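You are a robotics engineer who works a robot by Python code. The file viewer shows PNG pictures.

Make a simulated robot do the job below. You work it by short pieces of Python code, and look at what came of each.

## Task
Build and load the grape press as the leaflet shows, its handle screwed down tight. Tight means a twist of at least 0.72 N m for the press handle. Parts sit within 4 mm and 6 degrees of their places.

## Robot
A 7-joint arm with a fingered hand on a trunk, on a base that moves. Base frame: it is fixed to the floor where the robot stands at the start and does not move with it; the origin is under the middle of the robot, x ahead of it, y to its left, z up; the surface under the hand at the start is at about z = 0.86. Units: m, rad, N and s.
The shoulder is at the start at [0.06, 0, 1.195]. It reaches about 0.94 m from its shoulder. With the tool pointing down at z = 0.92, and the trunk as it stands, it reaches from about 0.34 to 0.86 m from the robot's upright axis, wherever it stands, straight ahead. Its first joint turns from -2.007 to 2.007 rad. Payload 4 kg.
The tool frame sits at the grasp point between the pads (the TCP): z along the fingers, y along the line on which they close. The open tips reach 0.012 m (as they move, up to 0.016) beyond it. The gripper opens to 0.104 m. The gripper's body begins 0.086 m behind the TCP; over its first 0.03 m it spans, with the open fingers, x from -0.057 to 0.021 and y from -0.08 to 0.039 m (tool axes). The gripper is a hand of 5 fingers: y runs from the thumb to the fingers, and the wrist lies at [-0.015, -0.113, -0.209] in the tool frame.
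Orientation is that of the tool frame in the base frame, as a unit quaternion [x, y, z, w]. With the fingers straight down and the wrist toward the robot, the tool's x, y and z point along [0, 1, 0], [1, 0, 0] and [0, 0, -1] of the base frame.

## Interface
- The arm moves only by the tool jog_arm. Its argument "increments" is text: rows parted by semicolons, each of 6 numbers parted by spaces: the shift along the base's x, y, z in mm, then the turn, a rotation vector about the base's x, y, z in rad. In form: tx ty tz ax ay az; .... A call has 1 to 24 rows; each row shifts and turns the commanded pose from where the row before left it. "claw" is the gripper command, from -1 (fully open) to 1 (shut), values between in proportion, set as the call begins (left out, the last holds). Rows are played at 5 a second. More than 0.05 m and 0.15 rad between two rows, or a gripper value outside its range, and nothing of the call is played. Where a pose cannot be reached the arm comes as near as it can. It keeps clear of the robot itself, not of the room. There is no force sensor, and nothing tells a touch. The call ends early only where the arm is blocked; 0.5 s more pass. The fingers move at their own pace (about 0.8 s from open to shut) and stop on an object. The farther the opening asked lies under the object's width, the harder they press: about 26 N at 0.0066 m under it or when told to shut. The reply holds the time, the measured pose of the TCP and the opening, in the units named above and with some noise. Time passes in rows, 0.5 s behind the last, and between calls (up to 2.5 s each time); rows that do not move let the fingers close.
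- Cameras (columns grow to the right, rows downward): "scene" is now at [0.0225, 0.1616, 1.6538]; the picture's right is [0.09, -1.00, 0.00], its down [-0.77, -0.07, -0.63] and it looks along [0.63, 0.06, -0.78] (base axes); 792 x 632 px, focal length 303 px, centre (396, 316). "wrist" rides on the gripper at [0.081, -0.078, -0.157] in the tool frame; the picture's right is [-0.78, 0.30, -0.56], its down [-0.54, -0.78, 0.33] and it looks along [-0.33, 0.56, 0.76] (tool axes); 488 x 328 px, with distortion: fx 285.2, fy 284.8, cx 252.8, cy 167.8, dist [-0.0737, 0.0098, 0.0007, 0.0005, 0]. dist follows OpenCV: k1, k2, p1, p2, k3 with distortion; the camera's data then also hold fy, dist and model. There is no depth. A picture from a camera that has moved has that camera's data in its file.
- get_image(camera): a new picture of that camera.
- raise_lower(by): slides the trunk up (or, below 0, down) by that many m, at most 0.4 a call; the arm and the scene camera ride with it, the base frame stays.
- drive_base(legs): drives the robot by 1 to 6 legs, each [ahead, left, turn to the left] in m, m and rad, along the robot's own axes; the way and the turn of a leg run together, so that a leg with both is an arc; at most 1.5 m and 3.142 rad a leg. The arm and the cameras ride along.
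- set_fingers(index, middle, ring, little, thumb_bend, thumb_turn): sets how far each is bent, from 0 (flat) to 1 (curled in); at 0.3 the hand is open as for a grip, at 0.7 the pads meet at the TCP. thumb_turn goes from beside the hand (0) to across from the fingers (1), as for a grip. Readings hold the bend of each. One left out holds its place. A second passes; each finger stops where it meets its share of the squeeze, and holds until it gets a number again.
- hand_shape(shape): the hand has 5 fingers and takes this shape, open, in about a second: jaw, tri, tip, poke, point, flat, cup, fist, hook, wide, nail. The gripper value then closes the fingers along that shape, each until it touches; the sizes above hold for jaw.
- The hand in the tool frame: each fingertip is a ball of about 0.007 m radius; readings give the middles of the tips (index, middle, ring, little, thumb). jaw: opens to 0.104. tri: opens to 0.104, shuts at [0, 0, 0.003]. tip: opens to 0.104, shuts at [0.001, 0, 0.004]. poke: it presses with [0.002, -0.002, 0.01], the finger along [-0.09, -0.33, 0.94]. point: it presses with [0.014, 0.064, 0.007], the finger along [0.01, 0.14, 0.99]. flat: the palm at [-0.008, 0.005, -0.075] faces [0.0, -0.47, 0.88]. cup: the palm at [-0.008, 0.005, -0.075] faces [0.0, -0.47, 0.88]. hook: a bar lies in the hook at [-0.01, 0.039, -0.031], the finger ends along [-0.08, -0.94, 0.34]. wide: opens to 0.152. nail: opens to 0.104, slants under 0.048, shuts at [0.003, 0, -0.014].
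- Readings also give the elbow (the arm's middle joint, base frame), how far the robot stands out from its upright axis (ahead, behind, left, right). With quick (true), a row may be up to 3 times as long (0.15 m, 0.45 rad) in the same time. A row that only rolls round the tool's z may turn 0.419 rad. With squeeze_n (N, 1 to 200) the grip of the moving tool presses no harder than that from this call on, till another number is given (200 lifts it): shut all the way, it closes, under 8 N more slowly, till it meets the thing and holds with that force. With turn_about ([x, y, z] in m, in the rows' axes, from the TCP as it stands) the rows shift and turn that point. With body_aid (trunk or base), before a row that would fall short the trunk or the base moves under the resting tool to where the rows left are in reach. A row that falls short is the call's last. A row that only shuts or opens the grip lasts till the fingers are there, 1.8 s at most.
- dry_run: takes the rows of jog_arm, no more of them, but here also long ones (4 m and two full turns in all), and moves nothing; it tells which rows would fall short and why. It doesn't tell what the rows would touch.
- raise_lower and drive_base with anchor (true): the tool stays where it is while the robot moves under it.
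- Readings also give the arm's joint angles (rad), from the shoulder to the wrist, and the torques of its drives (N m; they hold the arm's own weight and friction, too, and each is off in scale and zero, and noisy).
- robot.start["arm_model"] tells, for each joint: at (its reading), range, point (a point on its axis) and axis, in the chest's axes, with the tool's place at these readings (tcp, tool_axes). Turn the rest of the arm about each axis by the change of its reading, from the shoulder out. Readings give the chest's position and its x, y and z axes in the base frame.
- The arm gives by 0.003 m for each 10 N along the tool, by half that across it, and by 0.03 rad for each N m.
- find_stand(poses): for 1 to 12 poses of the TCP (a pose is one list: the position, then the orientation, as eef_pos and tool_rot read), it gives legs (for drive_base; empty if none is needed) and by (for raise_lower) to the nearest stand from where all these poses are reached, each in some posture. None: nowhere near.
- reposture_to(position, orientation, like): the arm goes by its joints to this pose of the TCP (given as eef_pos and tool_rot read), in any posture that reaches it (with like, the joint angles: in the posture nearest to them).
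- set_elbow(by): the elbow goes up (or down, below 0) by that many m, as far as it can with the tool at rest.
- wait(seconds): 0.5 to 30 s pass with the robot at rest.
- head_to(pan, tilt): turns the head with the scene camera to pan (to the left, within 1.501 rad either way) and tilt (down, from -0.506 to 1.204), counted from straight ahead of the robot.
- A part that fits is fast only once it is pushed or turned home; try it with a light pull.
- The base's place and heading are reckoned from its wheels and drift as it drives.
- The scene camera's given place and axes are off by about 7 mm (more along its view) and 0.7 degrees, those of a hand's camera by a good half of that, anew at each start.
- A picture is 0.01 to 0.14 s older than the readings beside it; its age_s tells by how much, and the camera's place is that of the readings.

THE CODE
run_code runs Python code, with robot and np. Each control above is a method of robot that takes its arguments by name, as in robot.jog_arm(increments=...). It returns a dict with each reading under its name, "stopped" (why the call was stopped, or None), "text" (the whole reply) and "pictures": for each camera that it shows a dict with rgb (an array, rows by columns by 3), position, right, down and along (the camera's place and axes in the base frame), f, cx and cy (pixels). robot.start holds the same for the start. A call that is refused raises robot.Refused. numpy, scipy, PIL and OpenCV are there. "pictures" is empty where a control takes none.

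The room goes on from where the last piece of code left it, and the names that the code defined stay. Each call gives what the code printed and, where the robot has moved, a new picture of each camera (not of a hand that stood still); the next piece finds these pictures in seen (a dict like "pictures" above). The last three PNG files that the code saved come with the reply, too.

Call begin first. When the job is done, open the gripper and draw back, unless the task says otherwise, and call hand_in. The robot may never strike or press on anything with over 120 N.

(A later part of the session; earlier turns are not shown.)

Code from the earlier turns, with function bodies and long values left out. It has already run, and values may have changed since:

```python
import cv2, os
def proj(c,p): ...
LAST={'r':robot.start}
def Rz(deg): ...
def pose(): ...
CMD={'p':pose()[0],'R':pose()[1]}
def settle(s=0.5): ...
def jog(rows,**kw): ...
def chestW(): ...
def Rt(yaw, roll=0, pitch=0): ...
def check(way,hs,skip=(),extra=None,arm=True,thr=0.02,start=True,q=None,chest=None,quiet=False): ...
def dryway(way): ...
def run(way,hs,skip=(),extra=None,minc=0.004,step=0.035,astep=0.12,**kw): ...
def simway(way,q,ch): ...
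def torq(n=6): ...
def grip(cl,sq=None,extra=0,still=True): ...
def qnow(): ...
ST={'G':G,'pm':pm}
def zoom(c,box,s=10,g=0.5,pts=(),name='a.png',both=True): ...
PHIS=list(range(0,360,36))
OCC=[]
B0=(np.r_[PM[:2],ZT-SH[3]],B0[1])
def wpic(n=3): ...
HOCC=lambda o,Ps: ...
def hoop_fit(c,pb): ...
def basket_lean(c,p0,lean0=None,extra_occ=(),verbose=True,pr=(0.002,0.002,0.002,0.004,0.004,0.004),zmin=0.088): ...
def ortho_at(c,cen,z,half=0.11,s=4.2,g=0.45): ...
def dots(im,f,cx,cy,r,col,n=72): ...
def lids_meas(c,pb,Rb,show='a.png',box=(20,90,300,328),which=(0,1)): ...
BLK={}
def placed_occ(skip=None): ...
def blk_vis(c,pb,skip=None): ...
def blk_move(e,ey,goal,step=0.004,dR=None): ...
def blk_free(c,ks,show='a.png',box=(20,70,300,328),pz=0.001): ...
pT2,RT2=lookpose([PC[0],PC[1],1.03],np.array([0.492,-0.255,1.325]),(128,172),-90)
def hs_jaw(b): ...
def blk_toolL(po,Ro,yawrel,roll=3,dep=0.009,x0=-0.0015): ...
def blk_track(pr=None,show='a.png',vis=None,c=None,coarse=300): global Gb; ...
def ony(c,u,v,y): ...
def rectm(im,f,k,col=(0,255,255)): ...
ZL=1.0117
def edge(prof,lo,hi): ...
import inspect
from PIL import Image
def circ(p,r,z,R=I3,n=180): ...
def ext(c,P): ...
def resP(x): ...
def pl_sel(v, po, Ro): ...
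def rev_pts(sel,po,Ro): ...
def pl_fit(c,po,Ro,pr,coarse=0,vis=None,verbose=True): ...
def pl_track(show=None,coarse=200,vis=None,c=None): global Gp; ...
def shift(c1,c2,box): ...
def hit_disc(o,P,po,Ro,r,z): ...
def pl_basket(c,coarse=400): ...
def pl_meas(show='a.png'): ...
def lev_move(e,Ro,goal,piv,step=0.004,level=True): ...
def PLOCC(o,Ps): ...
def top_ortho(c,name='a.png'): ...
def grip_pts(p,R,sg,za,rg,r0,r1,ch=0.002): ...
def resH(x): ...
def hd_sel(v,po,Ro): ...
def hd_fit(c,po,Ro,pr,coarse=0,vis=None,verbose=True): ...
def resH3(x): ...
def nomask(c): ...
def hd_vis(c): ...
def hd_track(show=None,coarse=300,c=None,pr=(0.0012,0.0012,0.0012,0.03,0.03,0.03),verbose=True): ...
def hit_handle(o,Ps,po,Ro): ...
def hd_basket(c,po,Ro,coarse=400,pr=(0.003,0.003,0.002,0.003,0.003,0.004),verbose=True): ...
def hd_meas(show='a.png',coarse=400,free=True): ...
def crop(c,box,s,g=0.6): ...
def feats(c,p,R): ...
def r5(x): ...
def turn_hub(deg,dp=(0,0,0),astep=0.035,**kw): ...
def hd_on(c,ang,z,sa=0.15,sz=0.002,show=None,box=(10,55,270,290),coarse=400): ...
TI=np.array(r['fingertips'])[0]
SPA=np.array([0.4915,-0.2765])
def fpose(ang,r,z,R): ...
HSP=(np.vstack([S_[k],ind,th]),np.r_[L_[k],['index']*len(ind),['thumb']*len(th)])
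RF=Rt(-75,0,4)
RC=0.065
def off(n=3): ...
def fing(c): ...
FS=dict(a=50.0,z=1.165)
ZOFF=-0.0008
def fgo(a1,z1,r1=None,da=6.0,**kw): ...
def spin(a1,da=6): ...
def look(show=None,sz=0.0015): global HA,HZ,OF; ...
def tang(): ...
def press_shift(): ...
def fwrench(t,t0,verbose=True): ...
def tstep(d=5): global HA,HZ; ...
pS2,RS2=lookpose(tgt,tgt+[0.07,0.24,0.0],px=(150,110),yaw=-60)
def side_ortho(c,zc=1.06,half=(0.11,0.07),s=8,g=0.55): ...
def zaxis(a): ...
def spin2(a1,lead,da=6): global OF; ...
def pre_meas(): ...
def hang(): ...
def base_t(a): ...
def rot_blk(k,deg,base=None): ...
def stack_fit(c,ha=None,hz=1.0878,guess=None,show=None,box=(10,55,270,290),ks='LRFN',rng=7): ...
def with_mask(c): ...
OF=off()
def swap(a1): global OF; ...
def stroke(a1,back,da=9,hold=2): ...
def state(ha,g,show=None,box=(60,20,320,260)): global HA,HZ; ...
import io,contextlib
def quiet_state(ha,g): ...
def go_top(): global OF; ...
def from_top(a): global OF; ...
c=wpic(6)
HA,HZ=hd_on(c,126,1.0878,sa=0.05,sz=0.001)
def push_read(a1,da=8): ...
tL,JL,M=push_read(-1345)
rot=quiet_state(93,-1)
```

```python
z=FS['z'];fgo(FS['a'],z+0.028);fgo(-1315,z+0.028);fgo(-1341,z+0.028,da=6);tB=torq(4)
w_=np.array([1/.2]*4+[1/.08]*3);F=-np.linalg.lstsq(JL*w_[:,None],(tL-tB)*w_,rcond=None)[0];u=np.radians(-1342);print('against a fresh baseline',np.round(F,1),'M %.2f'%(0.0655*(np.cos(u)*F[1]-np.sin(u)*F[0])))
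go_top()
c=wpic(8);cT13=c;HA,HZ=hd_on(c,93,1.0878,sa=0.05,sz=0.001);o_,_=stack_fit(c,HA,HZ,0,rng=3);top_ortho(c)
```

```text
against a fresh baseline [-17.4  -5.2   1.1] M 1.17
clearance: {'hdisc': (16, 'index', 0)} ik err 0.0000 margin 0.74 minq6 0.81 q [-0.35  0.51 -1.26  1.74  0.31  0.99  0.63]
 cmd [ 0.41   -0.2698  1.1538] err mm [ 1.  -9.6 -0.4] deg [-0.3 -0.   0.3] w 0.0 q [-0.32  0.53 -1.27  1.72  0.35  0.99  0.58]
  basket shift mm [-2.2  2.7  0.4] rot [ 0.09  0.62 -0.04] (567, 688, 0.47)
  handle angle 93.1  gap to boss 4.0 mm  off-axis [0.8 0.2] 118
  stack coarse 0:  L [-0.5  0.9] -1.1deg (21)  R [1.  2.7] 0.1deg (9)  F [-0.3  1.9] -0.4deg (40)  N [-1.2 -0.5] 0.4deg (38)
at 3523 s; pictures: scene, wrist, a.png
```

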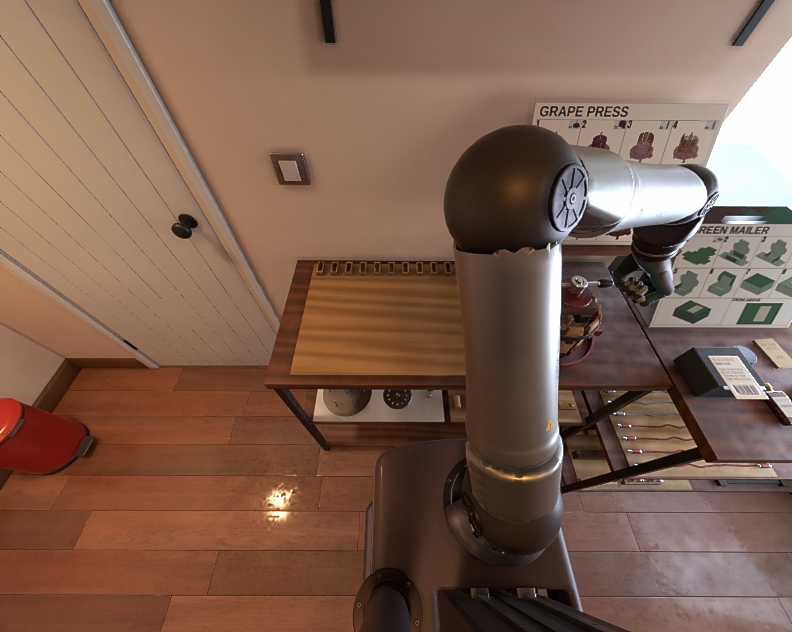

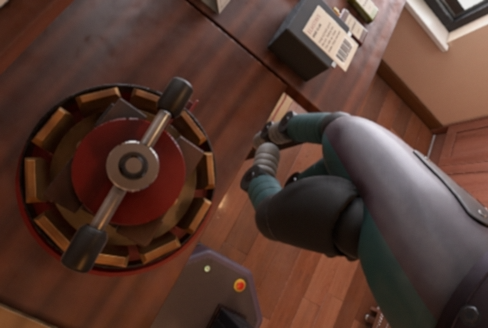

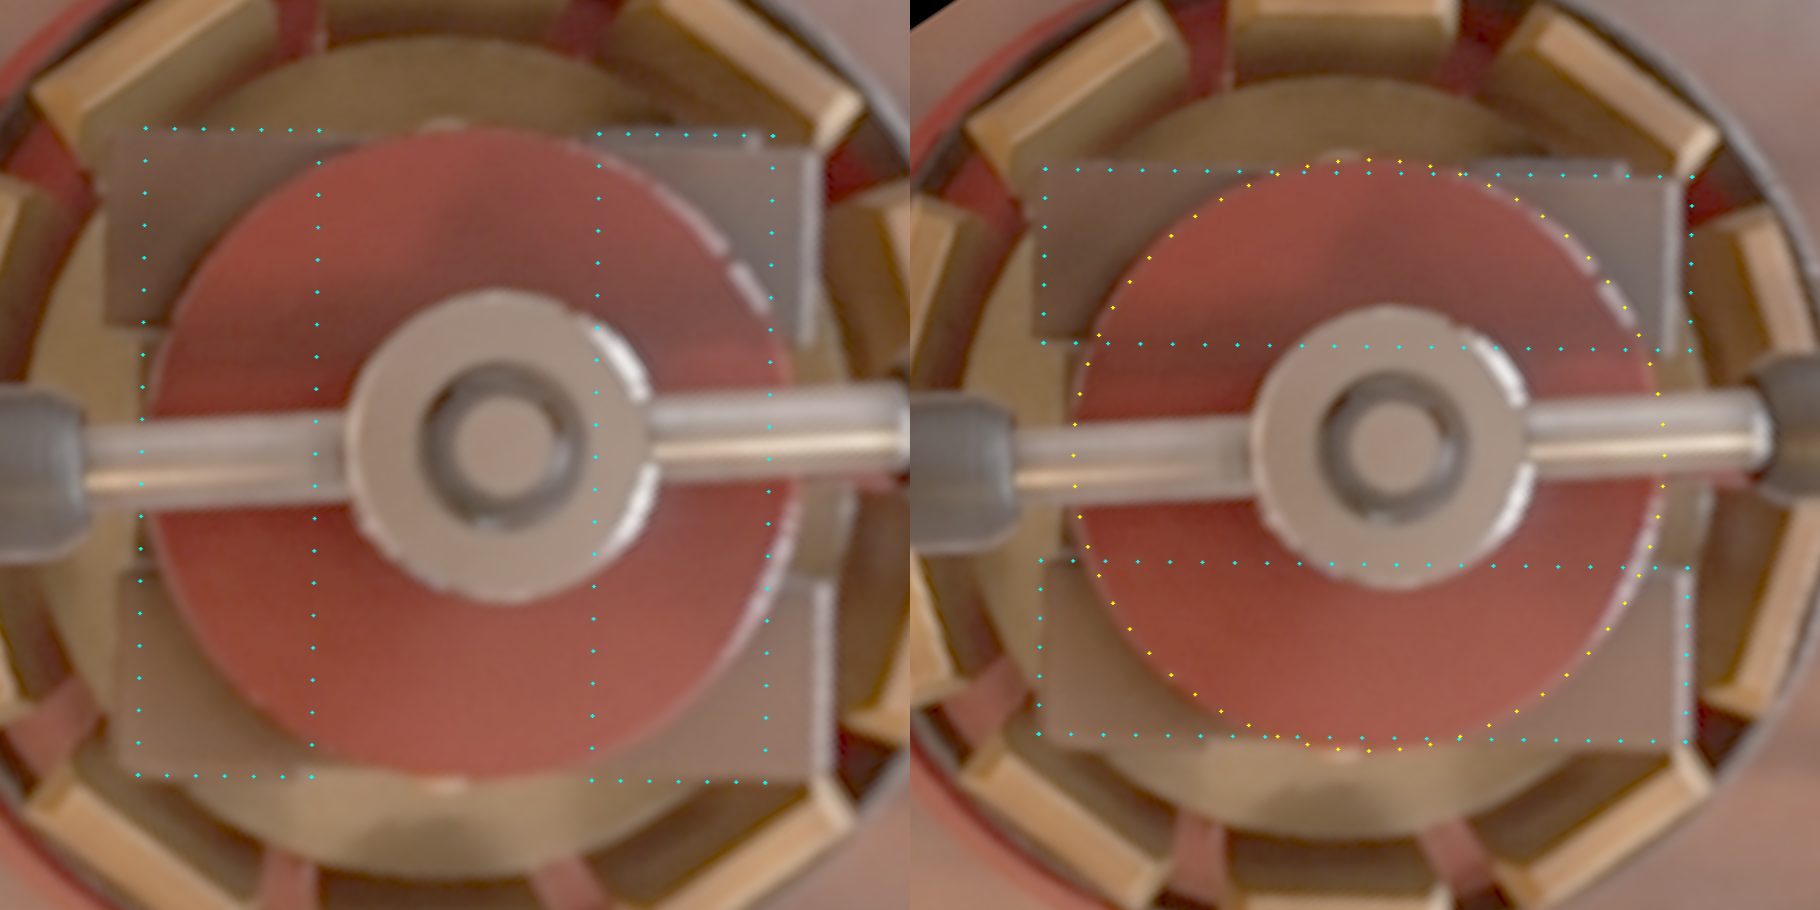

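```python
from_top(-1318)
z=FS['z'];fgo(FS['a'],z+0.028);fgo(-1336,z+0.028,da=3);tB=torq(5);fgo(-1318,z+0.028);fgo(-1318,z);settle();OF=off()
fgo(-1329,z,da=2);c=wpic(3);hd_on(c,93,1.0878,sa=0.03,sz=0.001)
fgo(-1341,z,da=2)
for k in range(4):
    F=fwrench(torq(3),tB,False)[0];u=np.radians(101);print('t %.1f s  F'%(1.5*k+1.25),np.round(F,1),'M %.2f'%(0.0655*(np.cos(u)*F[1]-np.sin(u)*F[0])))
c=wpic(3);fgo(-1325,z,da=3)
rot=quiet_state(93,0)
```

```text
clearance: {'hdisc': (16, 'index', 0)} ik err 0.0000 margin 0.67 minq6 0.78 q [-1.09  0.51 -1.61  1.99  0.1   0.78  0.83]
 cmd [ 0.4268 -0.1545  1.156 ] err mm [ 3.2 -7.9  1.1] deg [-0.1 -0.   0.1] w 0.0 q [-1.05  0.55 -1.62  1.98  0.18  0.78  0.74]
  basket shift mm [-1.5  2.6  0.1] rot [ 0.01  0.48 -0.16] (346, 410, 0.43)
  handle angle 92.3  gap to boss 2.7 mm  off-axis [ 1.  -0.5] 118
t 1.2 s  F [-10.6  -2.4   0.7] M 0.71
t 2.8 s  F [-12.7  -2.3   0.8] M 0.84
t 4.2 s  F [-13.   -1.7   0.6] M 0.85
t 5.8 s  F [-12.9  -1.1   0.6] M 0.85
t 3555 cmd 115.0 handle 91.8   stack coarse -1:  L [-0.8  0.8] -1.7deg (44)  R [-0.3  2.8] -1.0deg (0)  F [0.3 2.6] -1.0deg (51)  N [-0.8 -0.6] -0.8deg (19)
at 3555 s; pictures: scene, wrist
```

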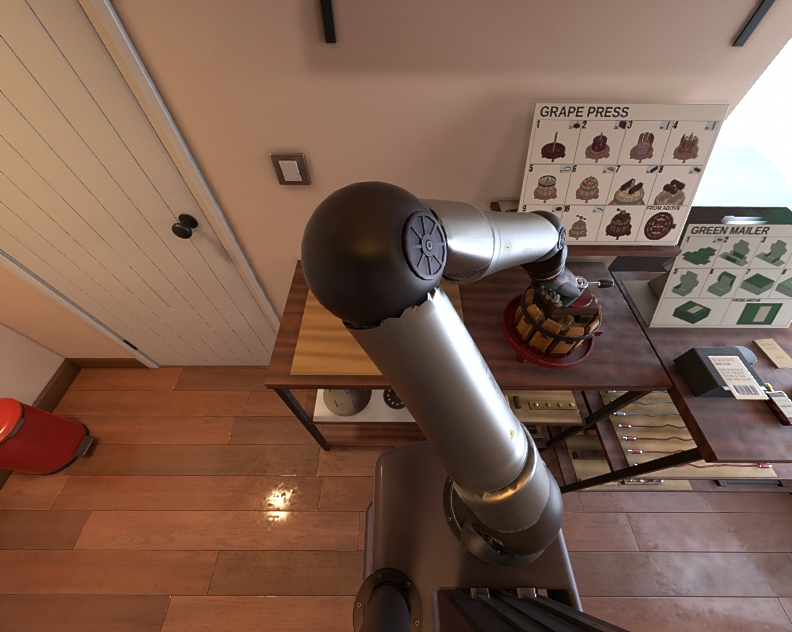

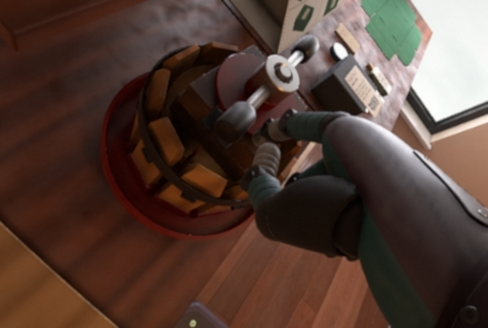

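```python
def fine_ang(c,ha):
    b=io.StringIO()
    with contextlib.redirect_stdout(b):
        po=np.r_[ST['pb'][:2],1.0878+ST['pb'][2]-B0[0][2]];pb,Rb,Ps=hd_basket(c,po,Rz(ha),coarse=300,verbose=False);po=np.r_[pb[:2],1.0876+pb[2]-B0[0][2]]
        out=[]
        for d in (-0.7,0,0.7):
            pf,Rf,P=hd_fit(c,po,Rz(ha+d),(0.0007,0.0007,0.0007,0.002,0.002,0.05),coarse=0,verbose=False);x=Rf.apply([1,0,0]);out.append(np.degrees(np.arctan2(x[1],x[0])))
    return np.median(out)-np.degrees((Rb*B0[1].inv()).as_rotvec()[2])
def rel_shift(c1,c2,ha):
    # sideways shift of the far grip against the hub, in degrees
    pb=ST['pb'];g=lambda a:np.r_[pb[:2],1.098]-0.066*np.array([np.cos(np.radians(a)),np.sin(np.radians(a)),0])
    u=proj(c1,g(ha)[None])[0];du=proj(c1,g(ha+1)[None])[0]-u;h=proj(c1,np.r_[pb[:2],1.108][None])[0]
    def sh(p,r):
        x0,y0=int(p[0]-r),int(p[1]-r);a=np.asarray(c1['rgb'],np.float32)[y0:y0+2*r,x0:x0+2*r].mean(2);b=np.asarray(c2['rgb'],np.float32)[y0:y0+2*r,x0:x0+2*r].mean(2)
        M=np.eye(2,3,dtype=np.float32);cv2.findTransformECC(a,b,M,cv2.MOTION_TRANSLATION,(3,100,1e-6),None,1);return M[:,2]
    return (sh(u,11)-sh(h,14))@du/(du@du)
c1=wpic(8);settle(30);settle(30);c2=wpic(8)
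print('60 s untouched: %.2f -> %.2f ; by shift %.2f'%(fine_ang(c1,92),fine_ang(c2,92),rel_shift(c1,c2,92)))
for a in (-1334.5,-1336.5,-1338.5):
    fgo(a,FS['z'],da=2);settle(3);c1=wpic(6);t_=torq(20);c2=wpic(6);F=fwrench(t_,tB,False)[0];u=np.radians(100)
    print(a,'M %.2f'%(0.0655*(np.cos(u)*F[1]-np.sin(u)*F[0])),np.round(F,1),'angle %.2f -> %.2f ; by shift %.2f in 10 s'%(fine_ang(c1,92),fine_ang(c2,92),rel_shift(c1,c2,92)))
fgo(-1325,FS['z'],da=3);rot=quiet_state(92,-1)
```

```text
60 s untouched: 91.97 -> 91.97 ; by shift 0.05
-1334.5 M 0.20 [-3.1 -0.7  0.2] angle 91.91 -> 91.88 ; by shift -0.17 in 10 s
-1336.5 M 0.40 [-5.9 -1.4 -0.5] angle 91.84 -> 91.81 ; by shift -0.02 in 10 s
-1338.5 M 0.61 [-9.1 -2.   0.7] angle 91.61 -> 91.33 ; by shift -0.18 in 10 s
t 3658 cmd 115.0 handle 91.2   stack coarse -1:  L [-0.3  0.8] -1.9deg (45)  R [-0.3  2.8] -1.0deg (0)  F [0.3 2.4] -1.4deg (51)  N [-0.7 -0.5] -0.9deg (21)
at 3658 s; pictures: scene, wrist
```

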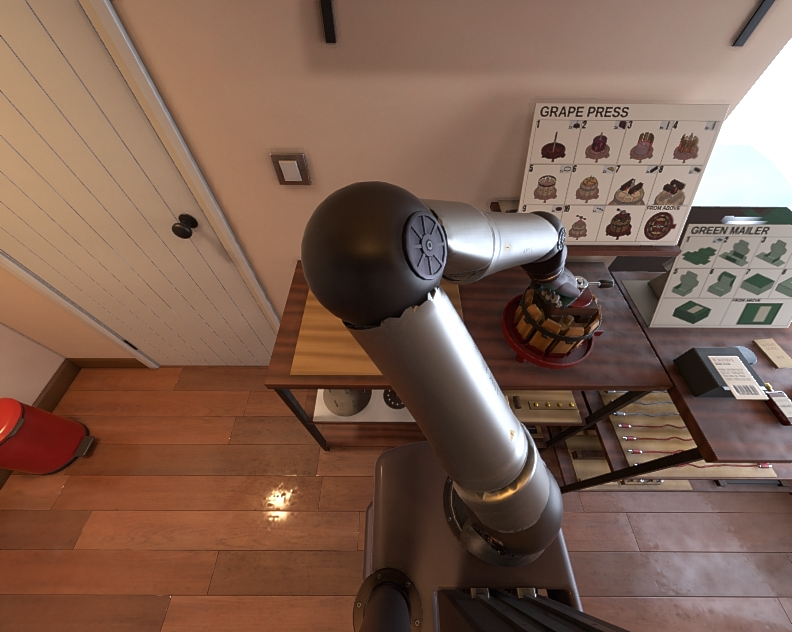

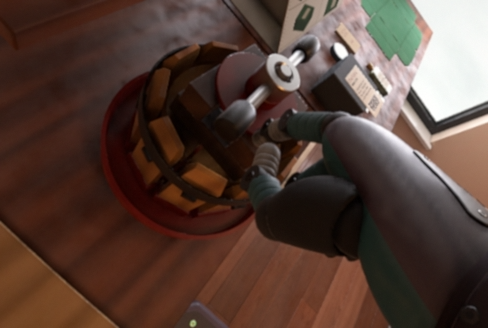

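```python
src=inspect.getsource(jog).replace('np.linalg.norm(e)>0.02 or np.linalg.norm(er)>0.08','np.linalg.norm(e)>0.045 or np.linalg.norm(er)>0.16');exec(src)
RF75=RF;RF2=Rt(-98,0,4)
w=[fpose(a,0.068,1.097,RF2) for a in (120,100,80,60,45)]
o,q=simway([w[0]]+w,qnow(),chestW())
for s in o: print(s)
check(w,HSP,skip=('hdisc',),start=False,q=q,thr=0.06)
```

```text
[0] amp 0.0 mg 0.78 q6min 0.95 e 0.000 q [-0.86  0.85 -1.44  1.87  0.36  0.95  1.09]
[1] amp 1.6 mg 0.82 q6min 0.97 e 0.000 q [-0.83  0.88 -1.41  1.8   0.37  0.99  1.12]
[2] amp 1.8 mg 0.90 q6min 1.01 e 0.000 q [-0.77  0.91 -1.38  1.71  0.39  1.02  1.13]
[3] amp 1.8 mg 0.96 q6min 1.04 e 0.000 q [-0.7   0.93 -1.34  1.63  0.4   1.05  1.13]
[4] amp 1.7 mg 0.94 q6min 1.06 e 0.000 q [-0.65  0.95 -1.32  1.57  0.41  1.06  1.13]
clearance: {'bF': (25, 'index', 3), 'bN': (26, 'index', 0), 'plate': (28, 'index', 3), 'boss': (45, 'index', 3), 'bL': (52, 'index', 3), 'rod': (53, 'index', 3), 'st36': (56, 'index', 0), 'st72': (56, 'index', 0), 'st108': (56, 'index', 0), 'st144': (56, 'index', 0), 'st0': (56, 'index', 2), 'st180': (56, 'index', 0), 'ledge': (56, 'thumb', 3), 'leaflet': (57, 'camera', 3)} ik err 0.0000 margin 0.78 minq6 0.95 q [-0.63  0.91 -1.27  1.57  0.34  1.05  1.17]
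at 3658 s; pictures: none, as the robot has not moved
```

```python
z=1.0972;fgo(FS['a'],z+0.03);RF=RF2;RC=0.068
p,R=fpose(-1315,RC,z+0.03+ZOFF,RF);run([(p-OF,R)],HSP,step=0.01,astep=0.05);FS.update(a=-1315.0,r=RC);settle();OF=off()
BASE2={}
for a in range(-1320,-1396,-10):
    fgo(a,z+0.03,da=3.4);BASE2[a]=torq(3)
def base2(a):
    ks=sorted(BASE2);return np.array([np.interp(a,ks,[BASE2[k][j] for k in ks]) for j in range(7)])
fgo(-1325,z+0.03);fgo(-1325,z);settle();OF=off();fgo(-1325,z)
c=wpic(3);HA,HZ=hd_on(c,91,1.0878,sa=0.03,sz=0.001);print(fing(c),np.round(qnow(),2))
def moment(t,c=None):
    p,R=pose();rv=(p+R.apply(TI))[:2]-SPA;a=np.degrees(np.arctan2(rv[1],rv[0]));F=fwrench(t,base2(a-1440),False)[0];u=np.radians(a-6)
    return np.linalg.norm(rv)*(np.cos(u)*F[1]-np.sin(u)*F[0]),F,a,np.linalg.norm(rv)
def push2(a1,ha):
    r=fgo(a1,FS['z'],da=7);r=settle(0.5);t1_=np.array(r['joint torques']);r=settle(0.5);M,F,a,rr=moment((t1_+np.array(r['joint torques']))/2);ti=np.array(r['fingertips'][0])
    fgo(a-1440+7,FS['z'],da=7);print('cmd %.0f finger %.1f r %.1f M %.2f'%(a1%360,a,rr*1000,M),np.round(F,1),'tip',np.round((ti-TI)*1000,1));quiet_state(a-13.5,-2);return M
M=push2(-1352,86)
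if M<1.7: M=push2(-1362,80)
zoom(ST['c'],(100,30,360,270),3.5,0.55,[],name='a.png')
```

```text
clearance: {'hdisc': (6, 'index', 0)} ik err 0.0000 margin 0.64 minq6 0.72 q [-0.91  0.77 -1.49  1.86  0.27  1.    1.12]
 cmd [ 0.4463 -0.149   1.1294] err mm [ 1.9 -8.   0.2] deg [-0.3  0.1  0.1] w 0.0 q [-0.89  0.79 -1.5   1.85  0.3   1.    1.08]
  basket shift mm [-1.4  3.4 -0.7] rot [ 0.05  0.51 -0.14] (316, 390, 0.49)
  handle angle 91.2  gap to boss 3.2 mm  off-axis [1.  0.1] 118
(np.float64(112.49989624817927), np.float64(0.06720760870045966), np.float64(1.0968154792359315)) [-0.85  0.85 -1.43  1.85  0.35  0.95  1.11]
cmd 88 finger 98.7 r 67.0 M 1.31 [-19.5  -2.3   0.1] tip [-2.9 -0.3  0.1]
t 3695 cmd 105.7 handle 88.8   stack coarse -1:  L [0.8 1.1] -2.1deg (55)  R [1.6 3. ] -2.0deg (16)  F [0.6 2.5] -1.9deg (68)  N [-0.8 -0.4] -1.1deg (6)
cmd 78 finger 91.6 r 65.0 M 1.75 [-26.9   0.9  -1.1] tip [-11.3   1.   -0.9]
t 3698 cmd 98.6 handle 88.5   stack coarse -2:  L [1. 1.] -2.8deg (52)  R [1.4 2.9] -2.4deg (27)  F [0.5 2.5] -2.3deg (69)  N [-0.3  0.9] -2.5deg (5)
at 3699 s; pictures: scene, wrist, a.png
```

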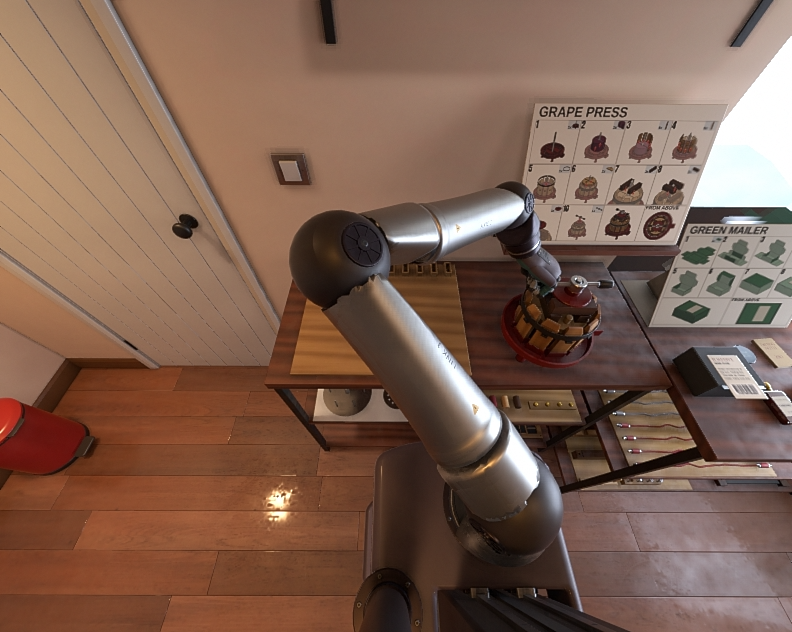

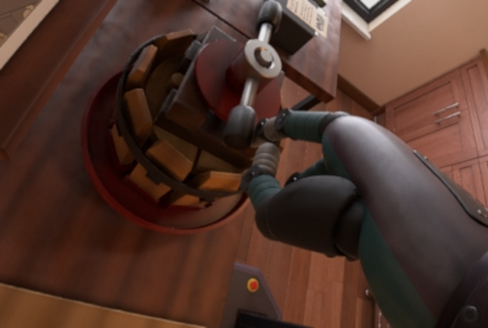

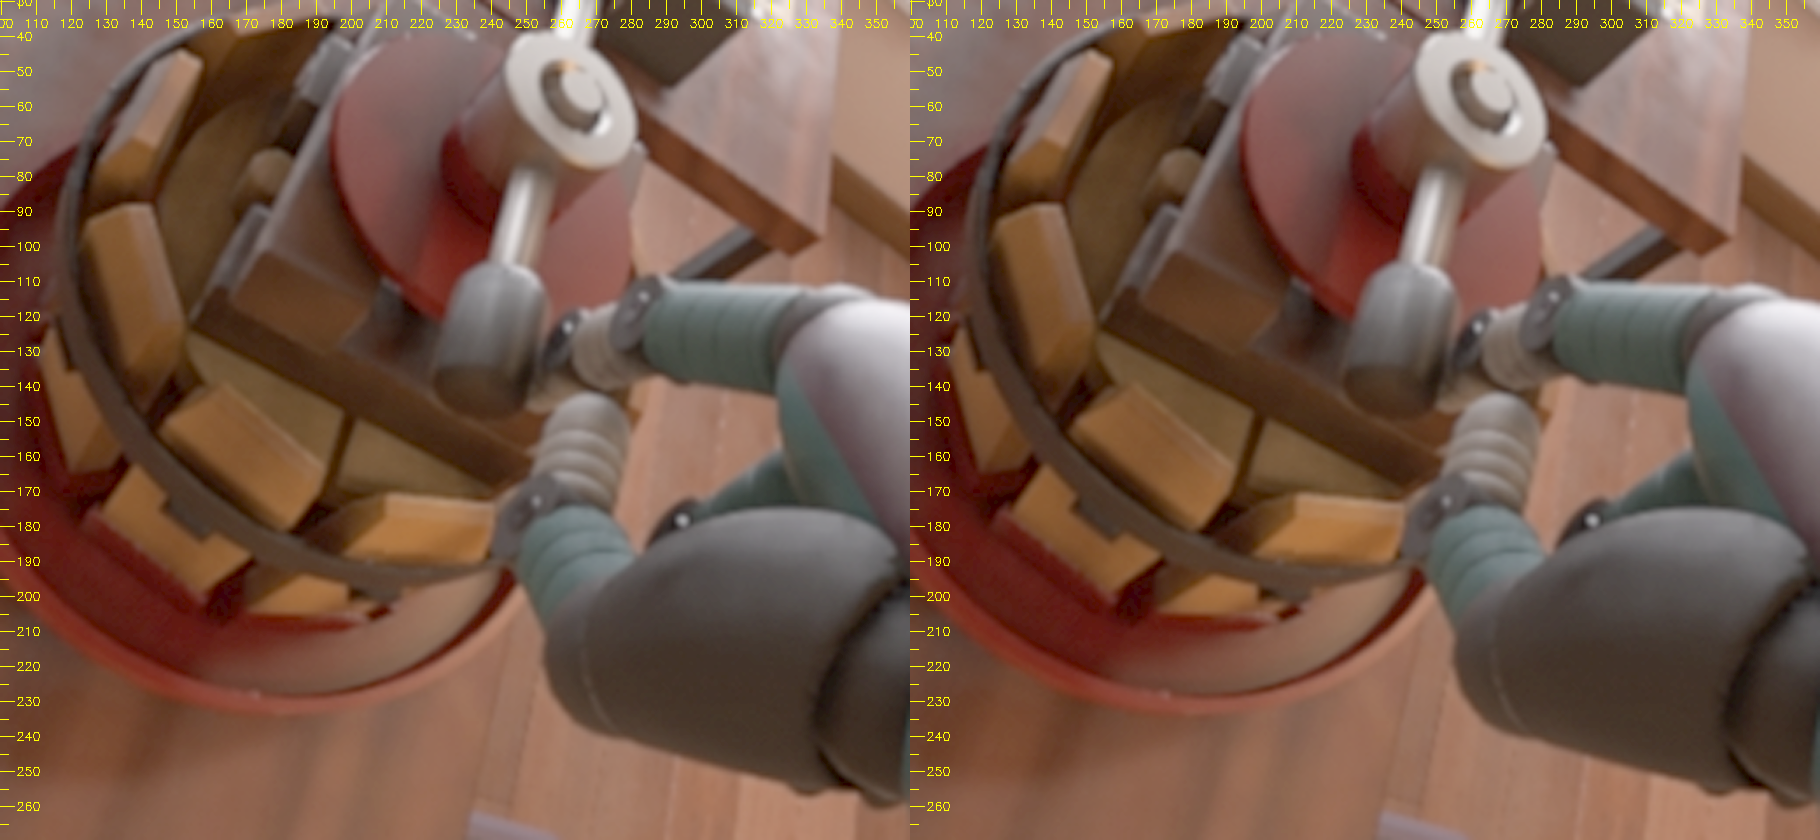

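```python
fgo(FS['a']+14,FS['z'],da=3);r=settle();print(np.round((np.array(r['fingertips'][0])-TI)*1000,1),r['bend'])
go_top()
c=wpic(8);cT14=c;HA,HZ=hd_on(c,89,1.0878,sa=0.05,sz=0.001);o_,_=stack_fit(c,HA,HZ,-2,rng=3);top_ortho(c)
```

```text
[0.3 0.4 0.1] [0.29, 1.0, 1.0, 0.99, 0.99, 0.87]
clearance: {'hdisc': (15, 'index', 0)} ik err 0.0000 margin 0.81 minq6 0.97 q [-0.34  0.5  -1.23  1.74  0.29  0.98  0.64]
 cmd [ 0.4097 -0.2703  1.153 ] err mm [ 2.1 -6.6 -1.4] deg [-0.4  0.1  0.2] w 0.0 q [-0.33  0.54 -1.28  1.73  0.35  0.99  0.58]
  basket shift mm [-1.2  1.6 -0.9] rot [ 0.13  0.6  -0.15] (596, 691, 0.5)
  handle angle 89.6  gap to boss 3.8 mm  off-axis [0.5 0.2] 118
  stack coarse -2:  L [0.1 0.9] -2.4deg (11)  R [-0.   2.7] -1.8deg (9)  F [-0.5  1. ] -2.1deg (40)  N [-0.7  0.3] -1.9deg (36)
at 3708 s; pictures: scene, wrist, a.png
```

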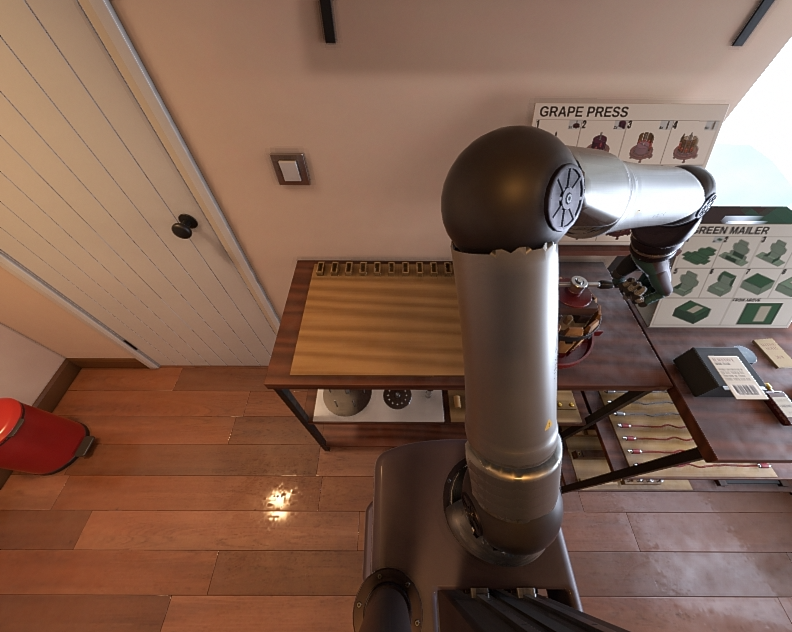

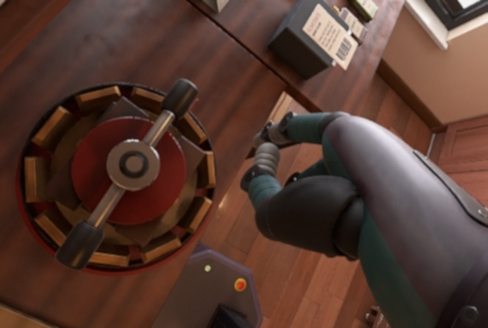

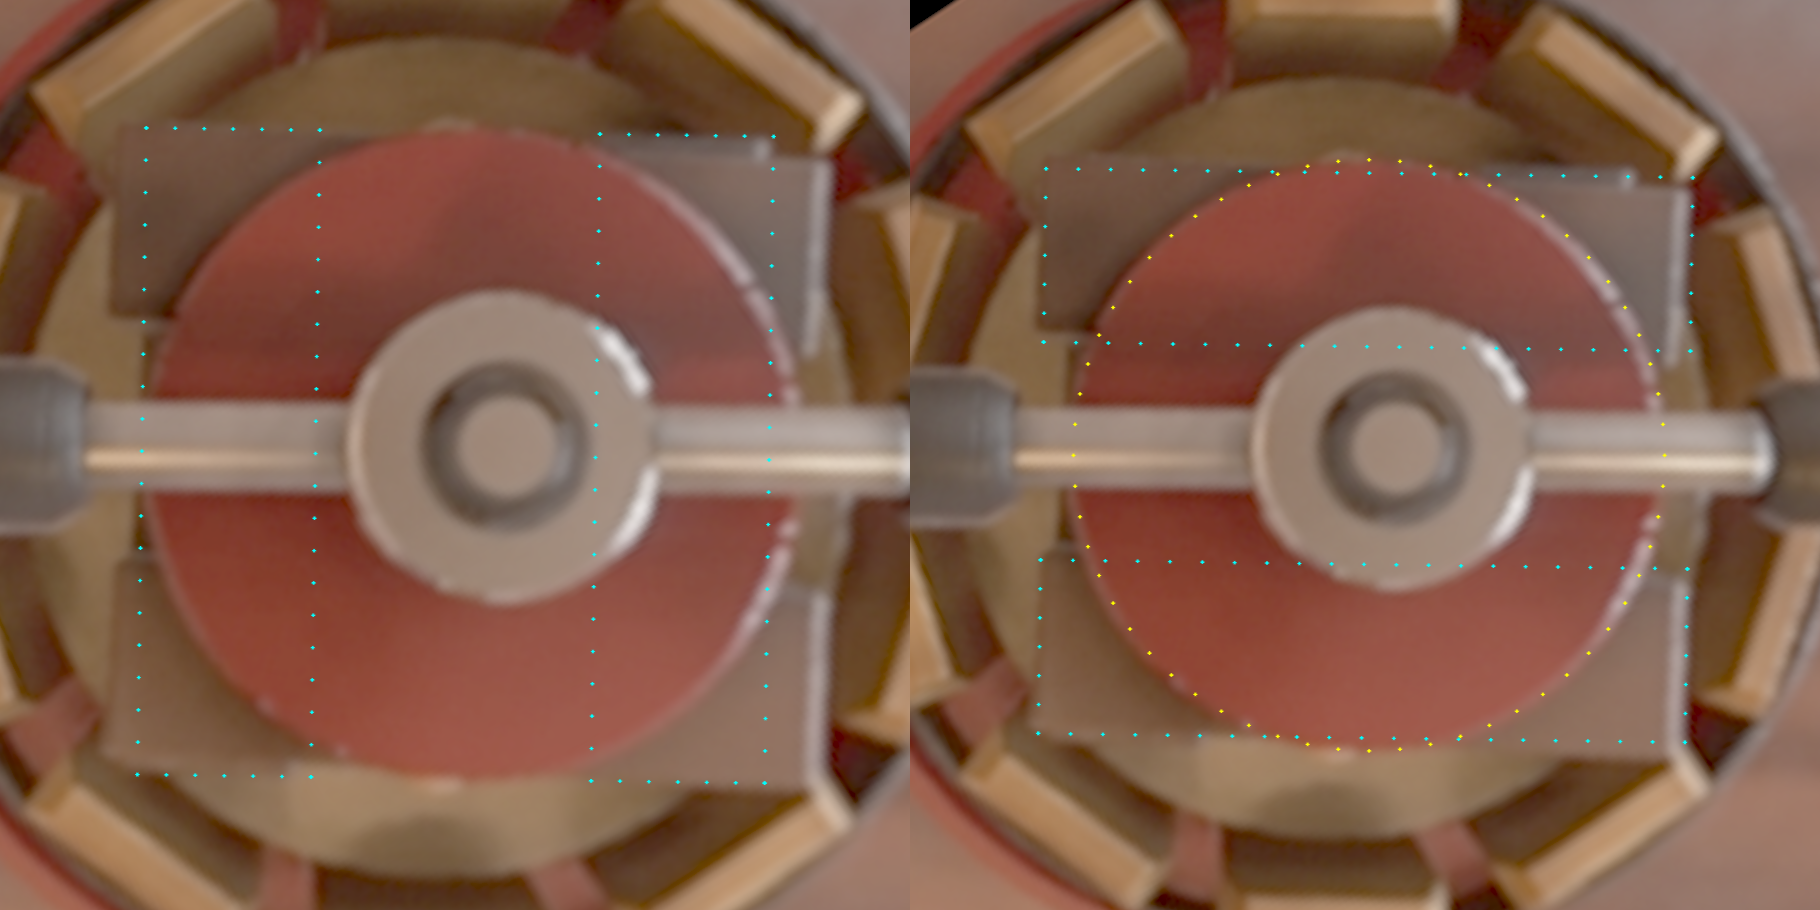

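```python
BLK.update({k:o_[k] for k in 'LRFN'})
po=np.r_[ST['pb'][:2],1.0878+ST['pb'][2]-B0[0][2]]
OCC[:]=[HOCC,PLOCC,lambda o,Ps: hit_handle(o,Ps,po,Rz(HA))]+placed_occ()
pb,Rb,ln,Ps=basket_lean(c,ST['pb'])
Ph=hoop_fit(c,ST['pb'])
out=lids_meas(c,ST['pb'],ST['Rb'],show=None)
OCC[:]=[HOCC,PLOCC]+placed_occ()
dz=ST['pb'][2]-B0[0][2]
im1,f=ortho_at(c,ST['pb'],ZL+dz,half=0.11,s=4.2);dots(im1,f,0,0,0.0705,(0,255,255))
im2,f=ortho_at(c,ST['pb'],1.0345+dz,half=0.11,s=4.2);dots(im2,f,0,0,0.080,(0,255,255))
Image.fromarray(np.hstack([im1,im2])).save('a.png')
```

```text
basket [-1.2  1.5 -1.8] [ 0.19  0.56 -0.16] lean {0: -0.5, 36: 0.4, 72: 0.3, 108: 3.5, 144: 0.0, 180: 0.3, 216: 0.7, 252: 0.4, 288: 0.3, 324: 0.1} 564 683 0.43
hoop - basket [1.4 0.9 1.8] [-0.1  0.1  0. ] (37, 52, 0.43)
  lid near [-1.   0.5  2.2] at nominal height [-1.2  0.4] [-0.  -0.   0.2] (34, 35, 0.17)
  lid far [0.7 0.4 1.8] at nominal height [0.9 0.3] [-0.   0.  -0.1] (28, 29, 0.24)
at 3708 s; pictures: a.png
```

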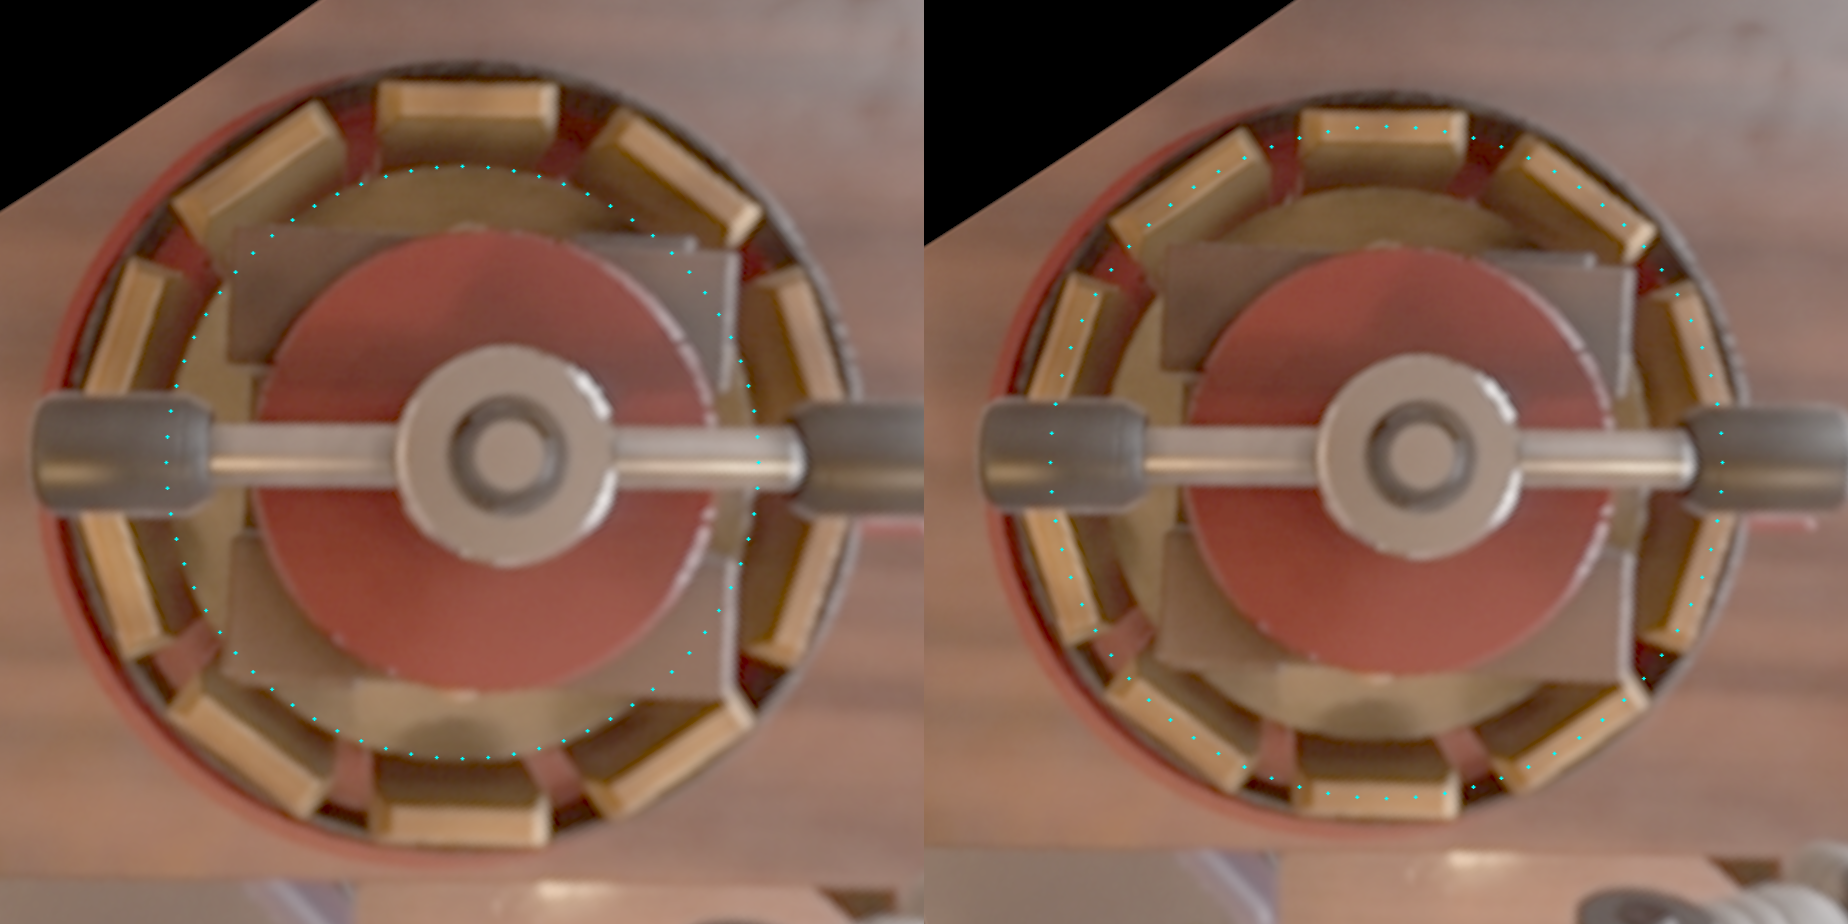

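```python
W1=[(CMD['p']+[0,0,0.03],CMD['R']),([0.45,-0.24,1.19],Rt(-85)),([0.50,-0.08,1.16],Rt(-80)),(pS2+[0,0.05,0.05],RS2)]
o,qq=simway([(CMD['p'],CMD['R'])]+W1,LAST['r']['joint angles'],chestW())
print('\n'.join(o))
print(check(W1,HSP,thr=0.05))
print(check(W1,hs_jaw(0.24),thr=0.05))
print(dryway(W1))
```

```text
[0] amp 0.9 mg 0.81 q6min 1.02 e 0.000 q [-0.39  0.5  -1.33  1.69  0.31  1.07  0.61]
[1] amp 1.4 mg 0.82 q6min 0.87 e 0.000 q [-0.74  0.62 -1.51  1.77  0.18  0.87  0.79]
[2] amp 1.1 mg 0.86 q6min 0.87 e 0.000 q [-1.07  0.78 -1.5   1.76  0.24  0.99  1.03]
[3] amp 0.3 mg 0.77 q6min 1.01 e 0.000 q [-1.1   1.52 -1.5   1.75 -0.14  1.24  1.25]
clearance: {'hdisc': (15, 'index', 0)} ik err 0.0000 margin 0.74 minq6 0.86 q [-1.08  1.36 -1.36  1.75 -0.32  1.27  1.41]
0.015418821359874851
clearance: {'hdisc': (22, 'index', 0)} ik err 0.0000 margin 0.74 minq6 0.86 q [-1.08  1.36 -1.36  1.75 -0.32  1.27  1.41]
0.021560783744592193
every row is in reach
at 3708 s; pictures: scene, wrist
```

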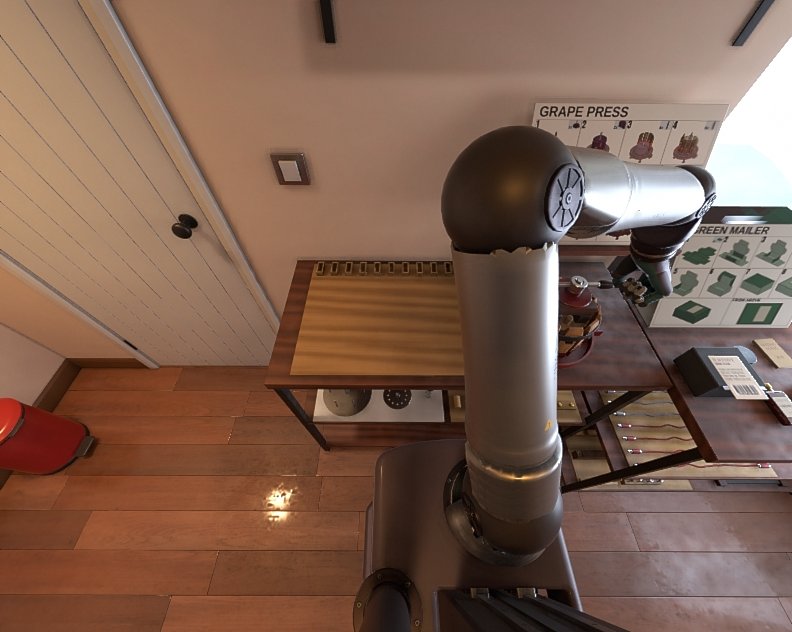

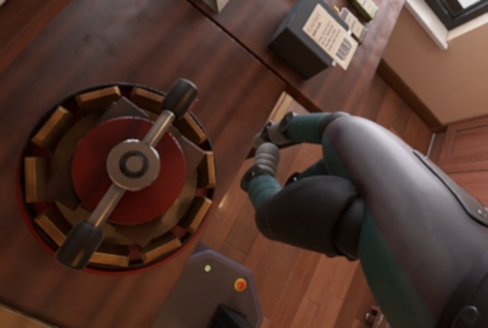

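```python
run(W1[:3],HSP)
r=robot.hand_shape(shape='jaw'); print(r['stopped'], r['gripper_width'])
grip(-1)
```

```text
clearance: {'hdisc': (15, 'index', 0)} ik err 0.0000 margin 0.80 minq6 0.86 q [-1.06  0.68 -1.4   1.76  0.09  0.97  1.15]
 cmd [ 0.5  -0.08  1.16] err mm [ 2.8 -7.5  0.3] deg [ 0.1 -0.1 -0.1] w 0.0 q [-1.05  0.78 -1.5   1.76  0.25  0.97  1.01]
None 0.0971
grip w 0.0965 [0.31, 0.3, 0.3, 0.31, 0.35, 0.97] [[5.9, 56.6, 3.9], [-11.3, 59.6, 4.5], [-27.0, 59.5, -0.5], [-43.4, 56.1, -18.9], [0.1, -59.1, 0.8]]
at 3713 s; pictures: scene, wrist
```

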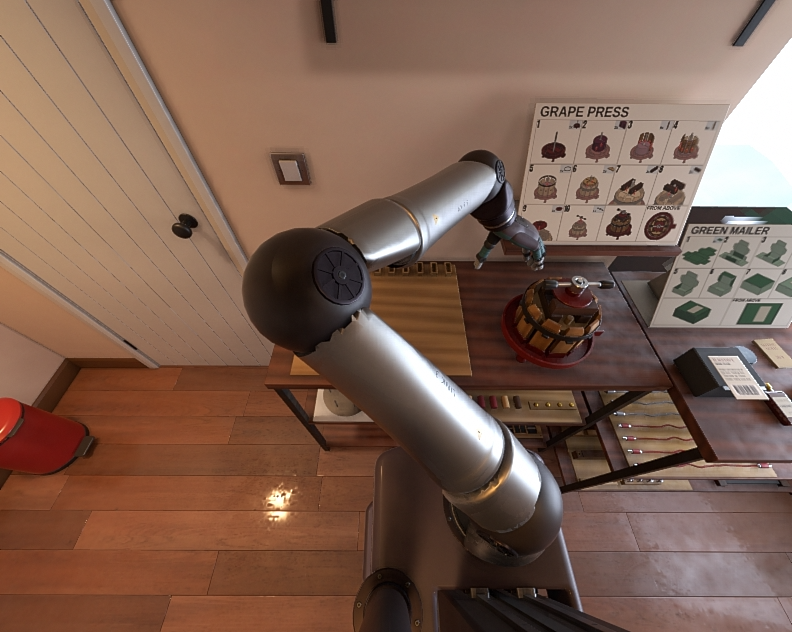

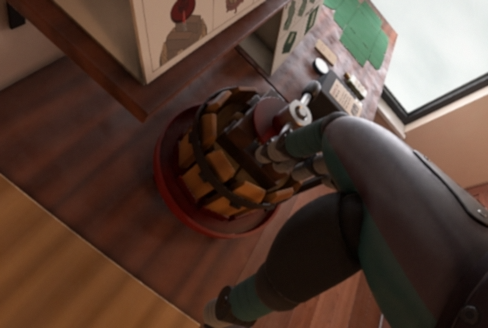

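```python
print(PHIS, ST['pb'], B0[0])
run([(pS2+[0,0.05,0.05],RS2)],hs_jaw(0.3))
settle(0.6)
cS9=wpic(4)
try:
    out=basket_lean(cS9,ST['pb'])
    Ps=out[3]
except Exception as e:
    print('fit failed',e);Ps=None
from PIL import Image
im=(255*np.clip(np.asarray(cS9['rgb'],np.float32)/255,0,1)**0.6).astype(np.uint8)
im=cv2.resize(im,None,fx=3,fy=3,interpolation=cv2.INTER_CUBIC)
if Ps is not None:
    for u,v in proj(cS9,Ps): cv2.circle(im,(int((u+0.5)*3),int((v+0.5)*3)),1,(0,255,0),-1)
Image.fromarray(im).save('fin_side.png')
Image.fromarray(side_ortho(cS9,zc=1.01,half=(0.12,0.11),s=5)).save('fin_ortho.png')
```

```text
[0, 36, 72, 108, 144, 180, 216, 252, 288, 324] [ 0.4913 -0.2769  0.9104] [ 0.4925 -0.2785  0.9113]
clearance: {} ik err 0.0000 margin 0.76 minq6 0.98 q [-1.09  1.45 -1.43  1.75 -0.22  1.25  1.33]
 cmd [ 0.4251 -0.124   1.1512] err mm [ 0.3 -8.6  0.8] deg [-0.2  0.3  0.1] w 0.0965 q [-1.08  1.53 -1.51  1.76 -0.12  1.2   1.24]
  basket [-1.4  3.3  1.9] [-0.02 -0.44 -0.38] lean {0: None, 36: None, 72: 0.4, 108: -0.3, 144: -1.2, 180: -0.5, 216: None, 252: None, 288: None, 324: -1.3} 200 221 0.37
at 3720 s; pictures: scene, wrist, fin_side.png, fin_ortho.png
```

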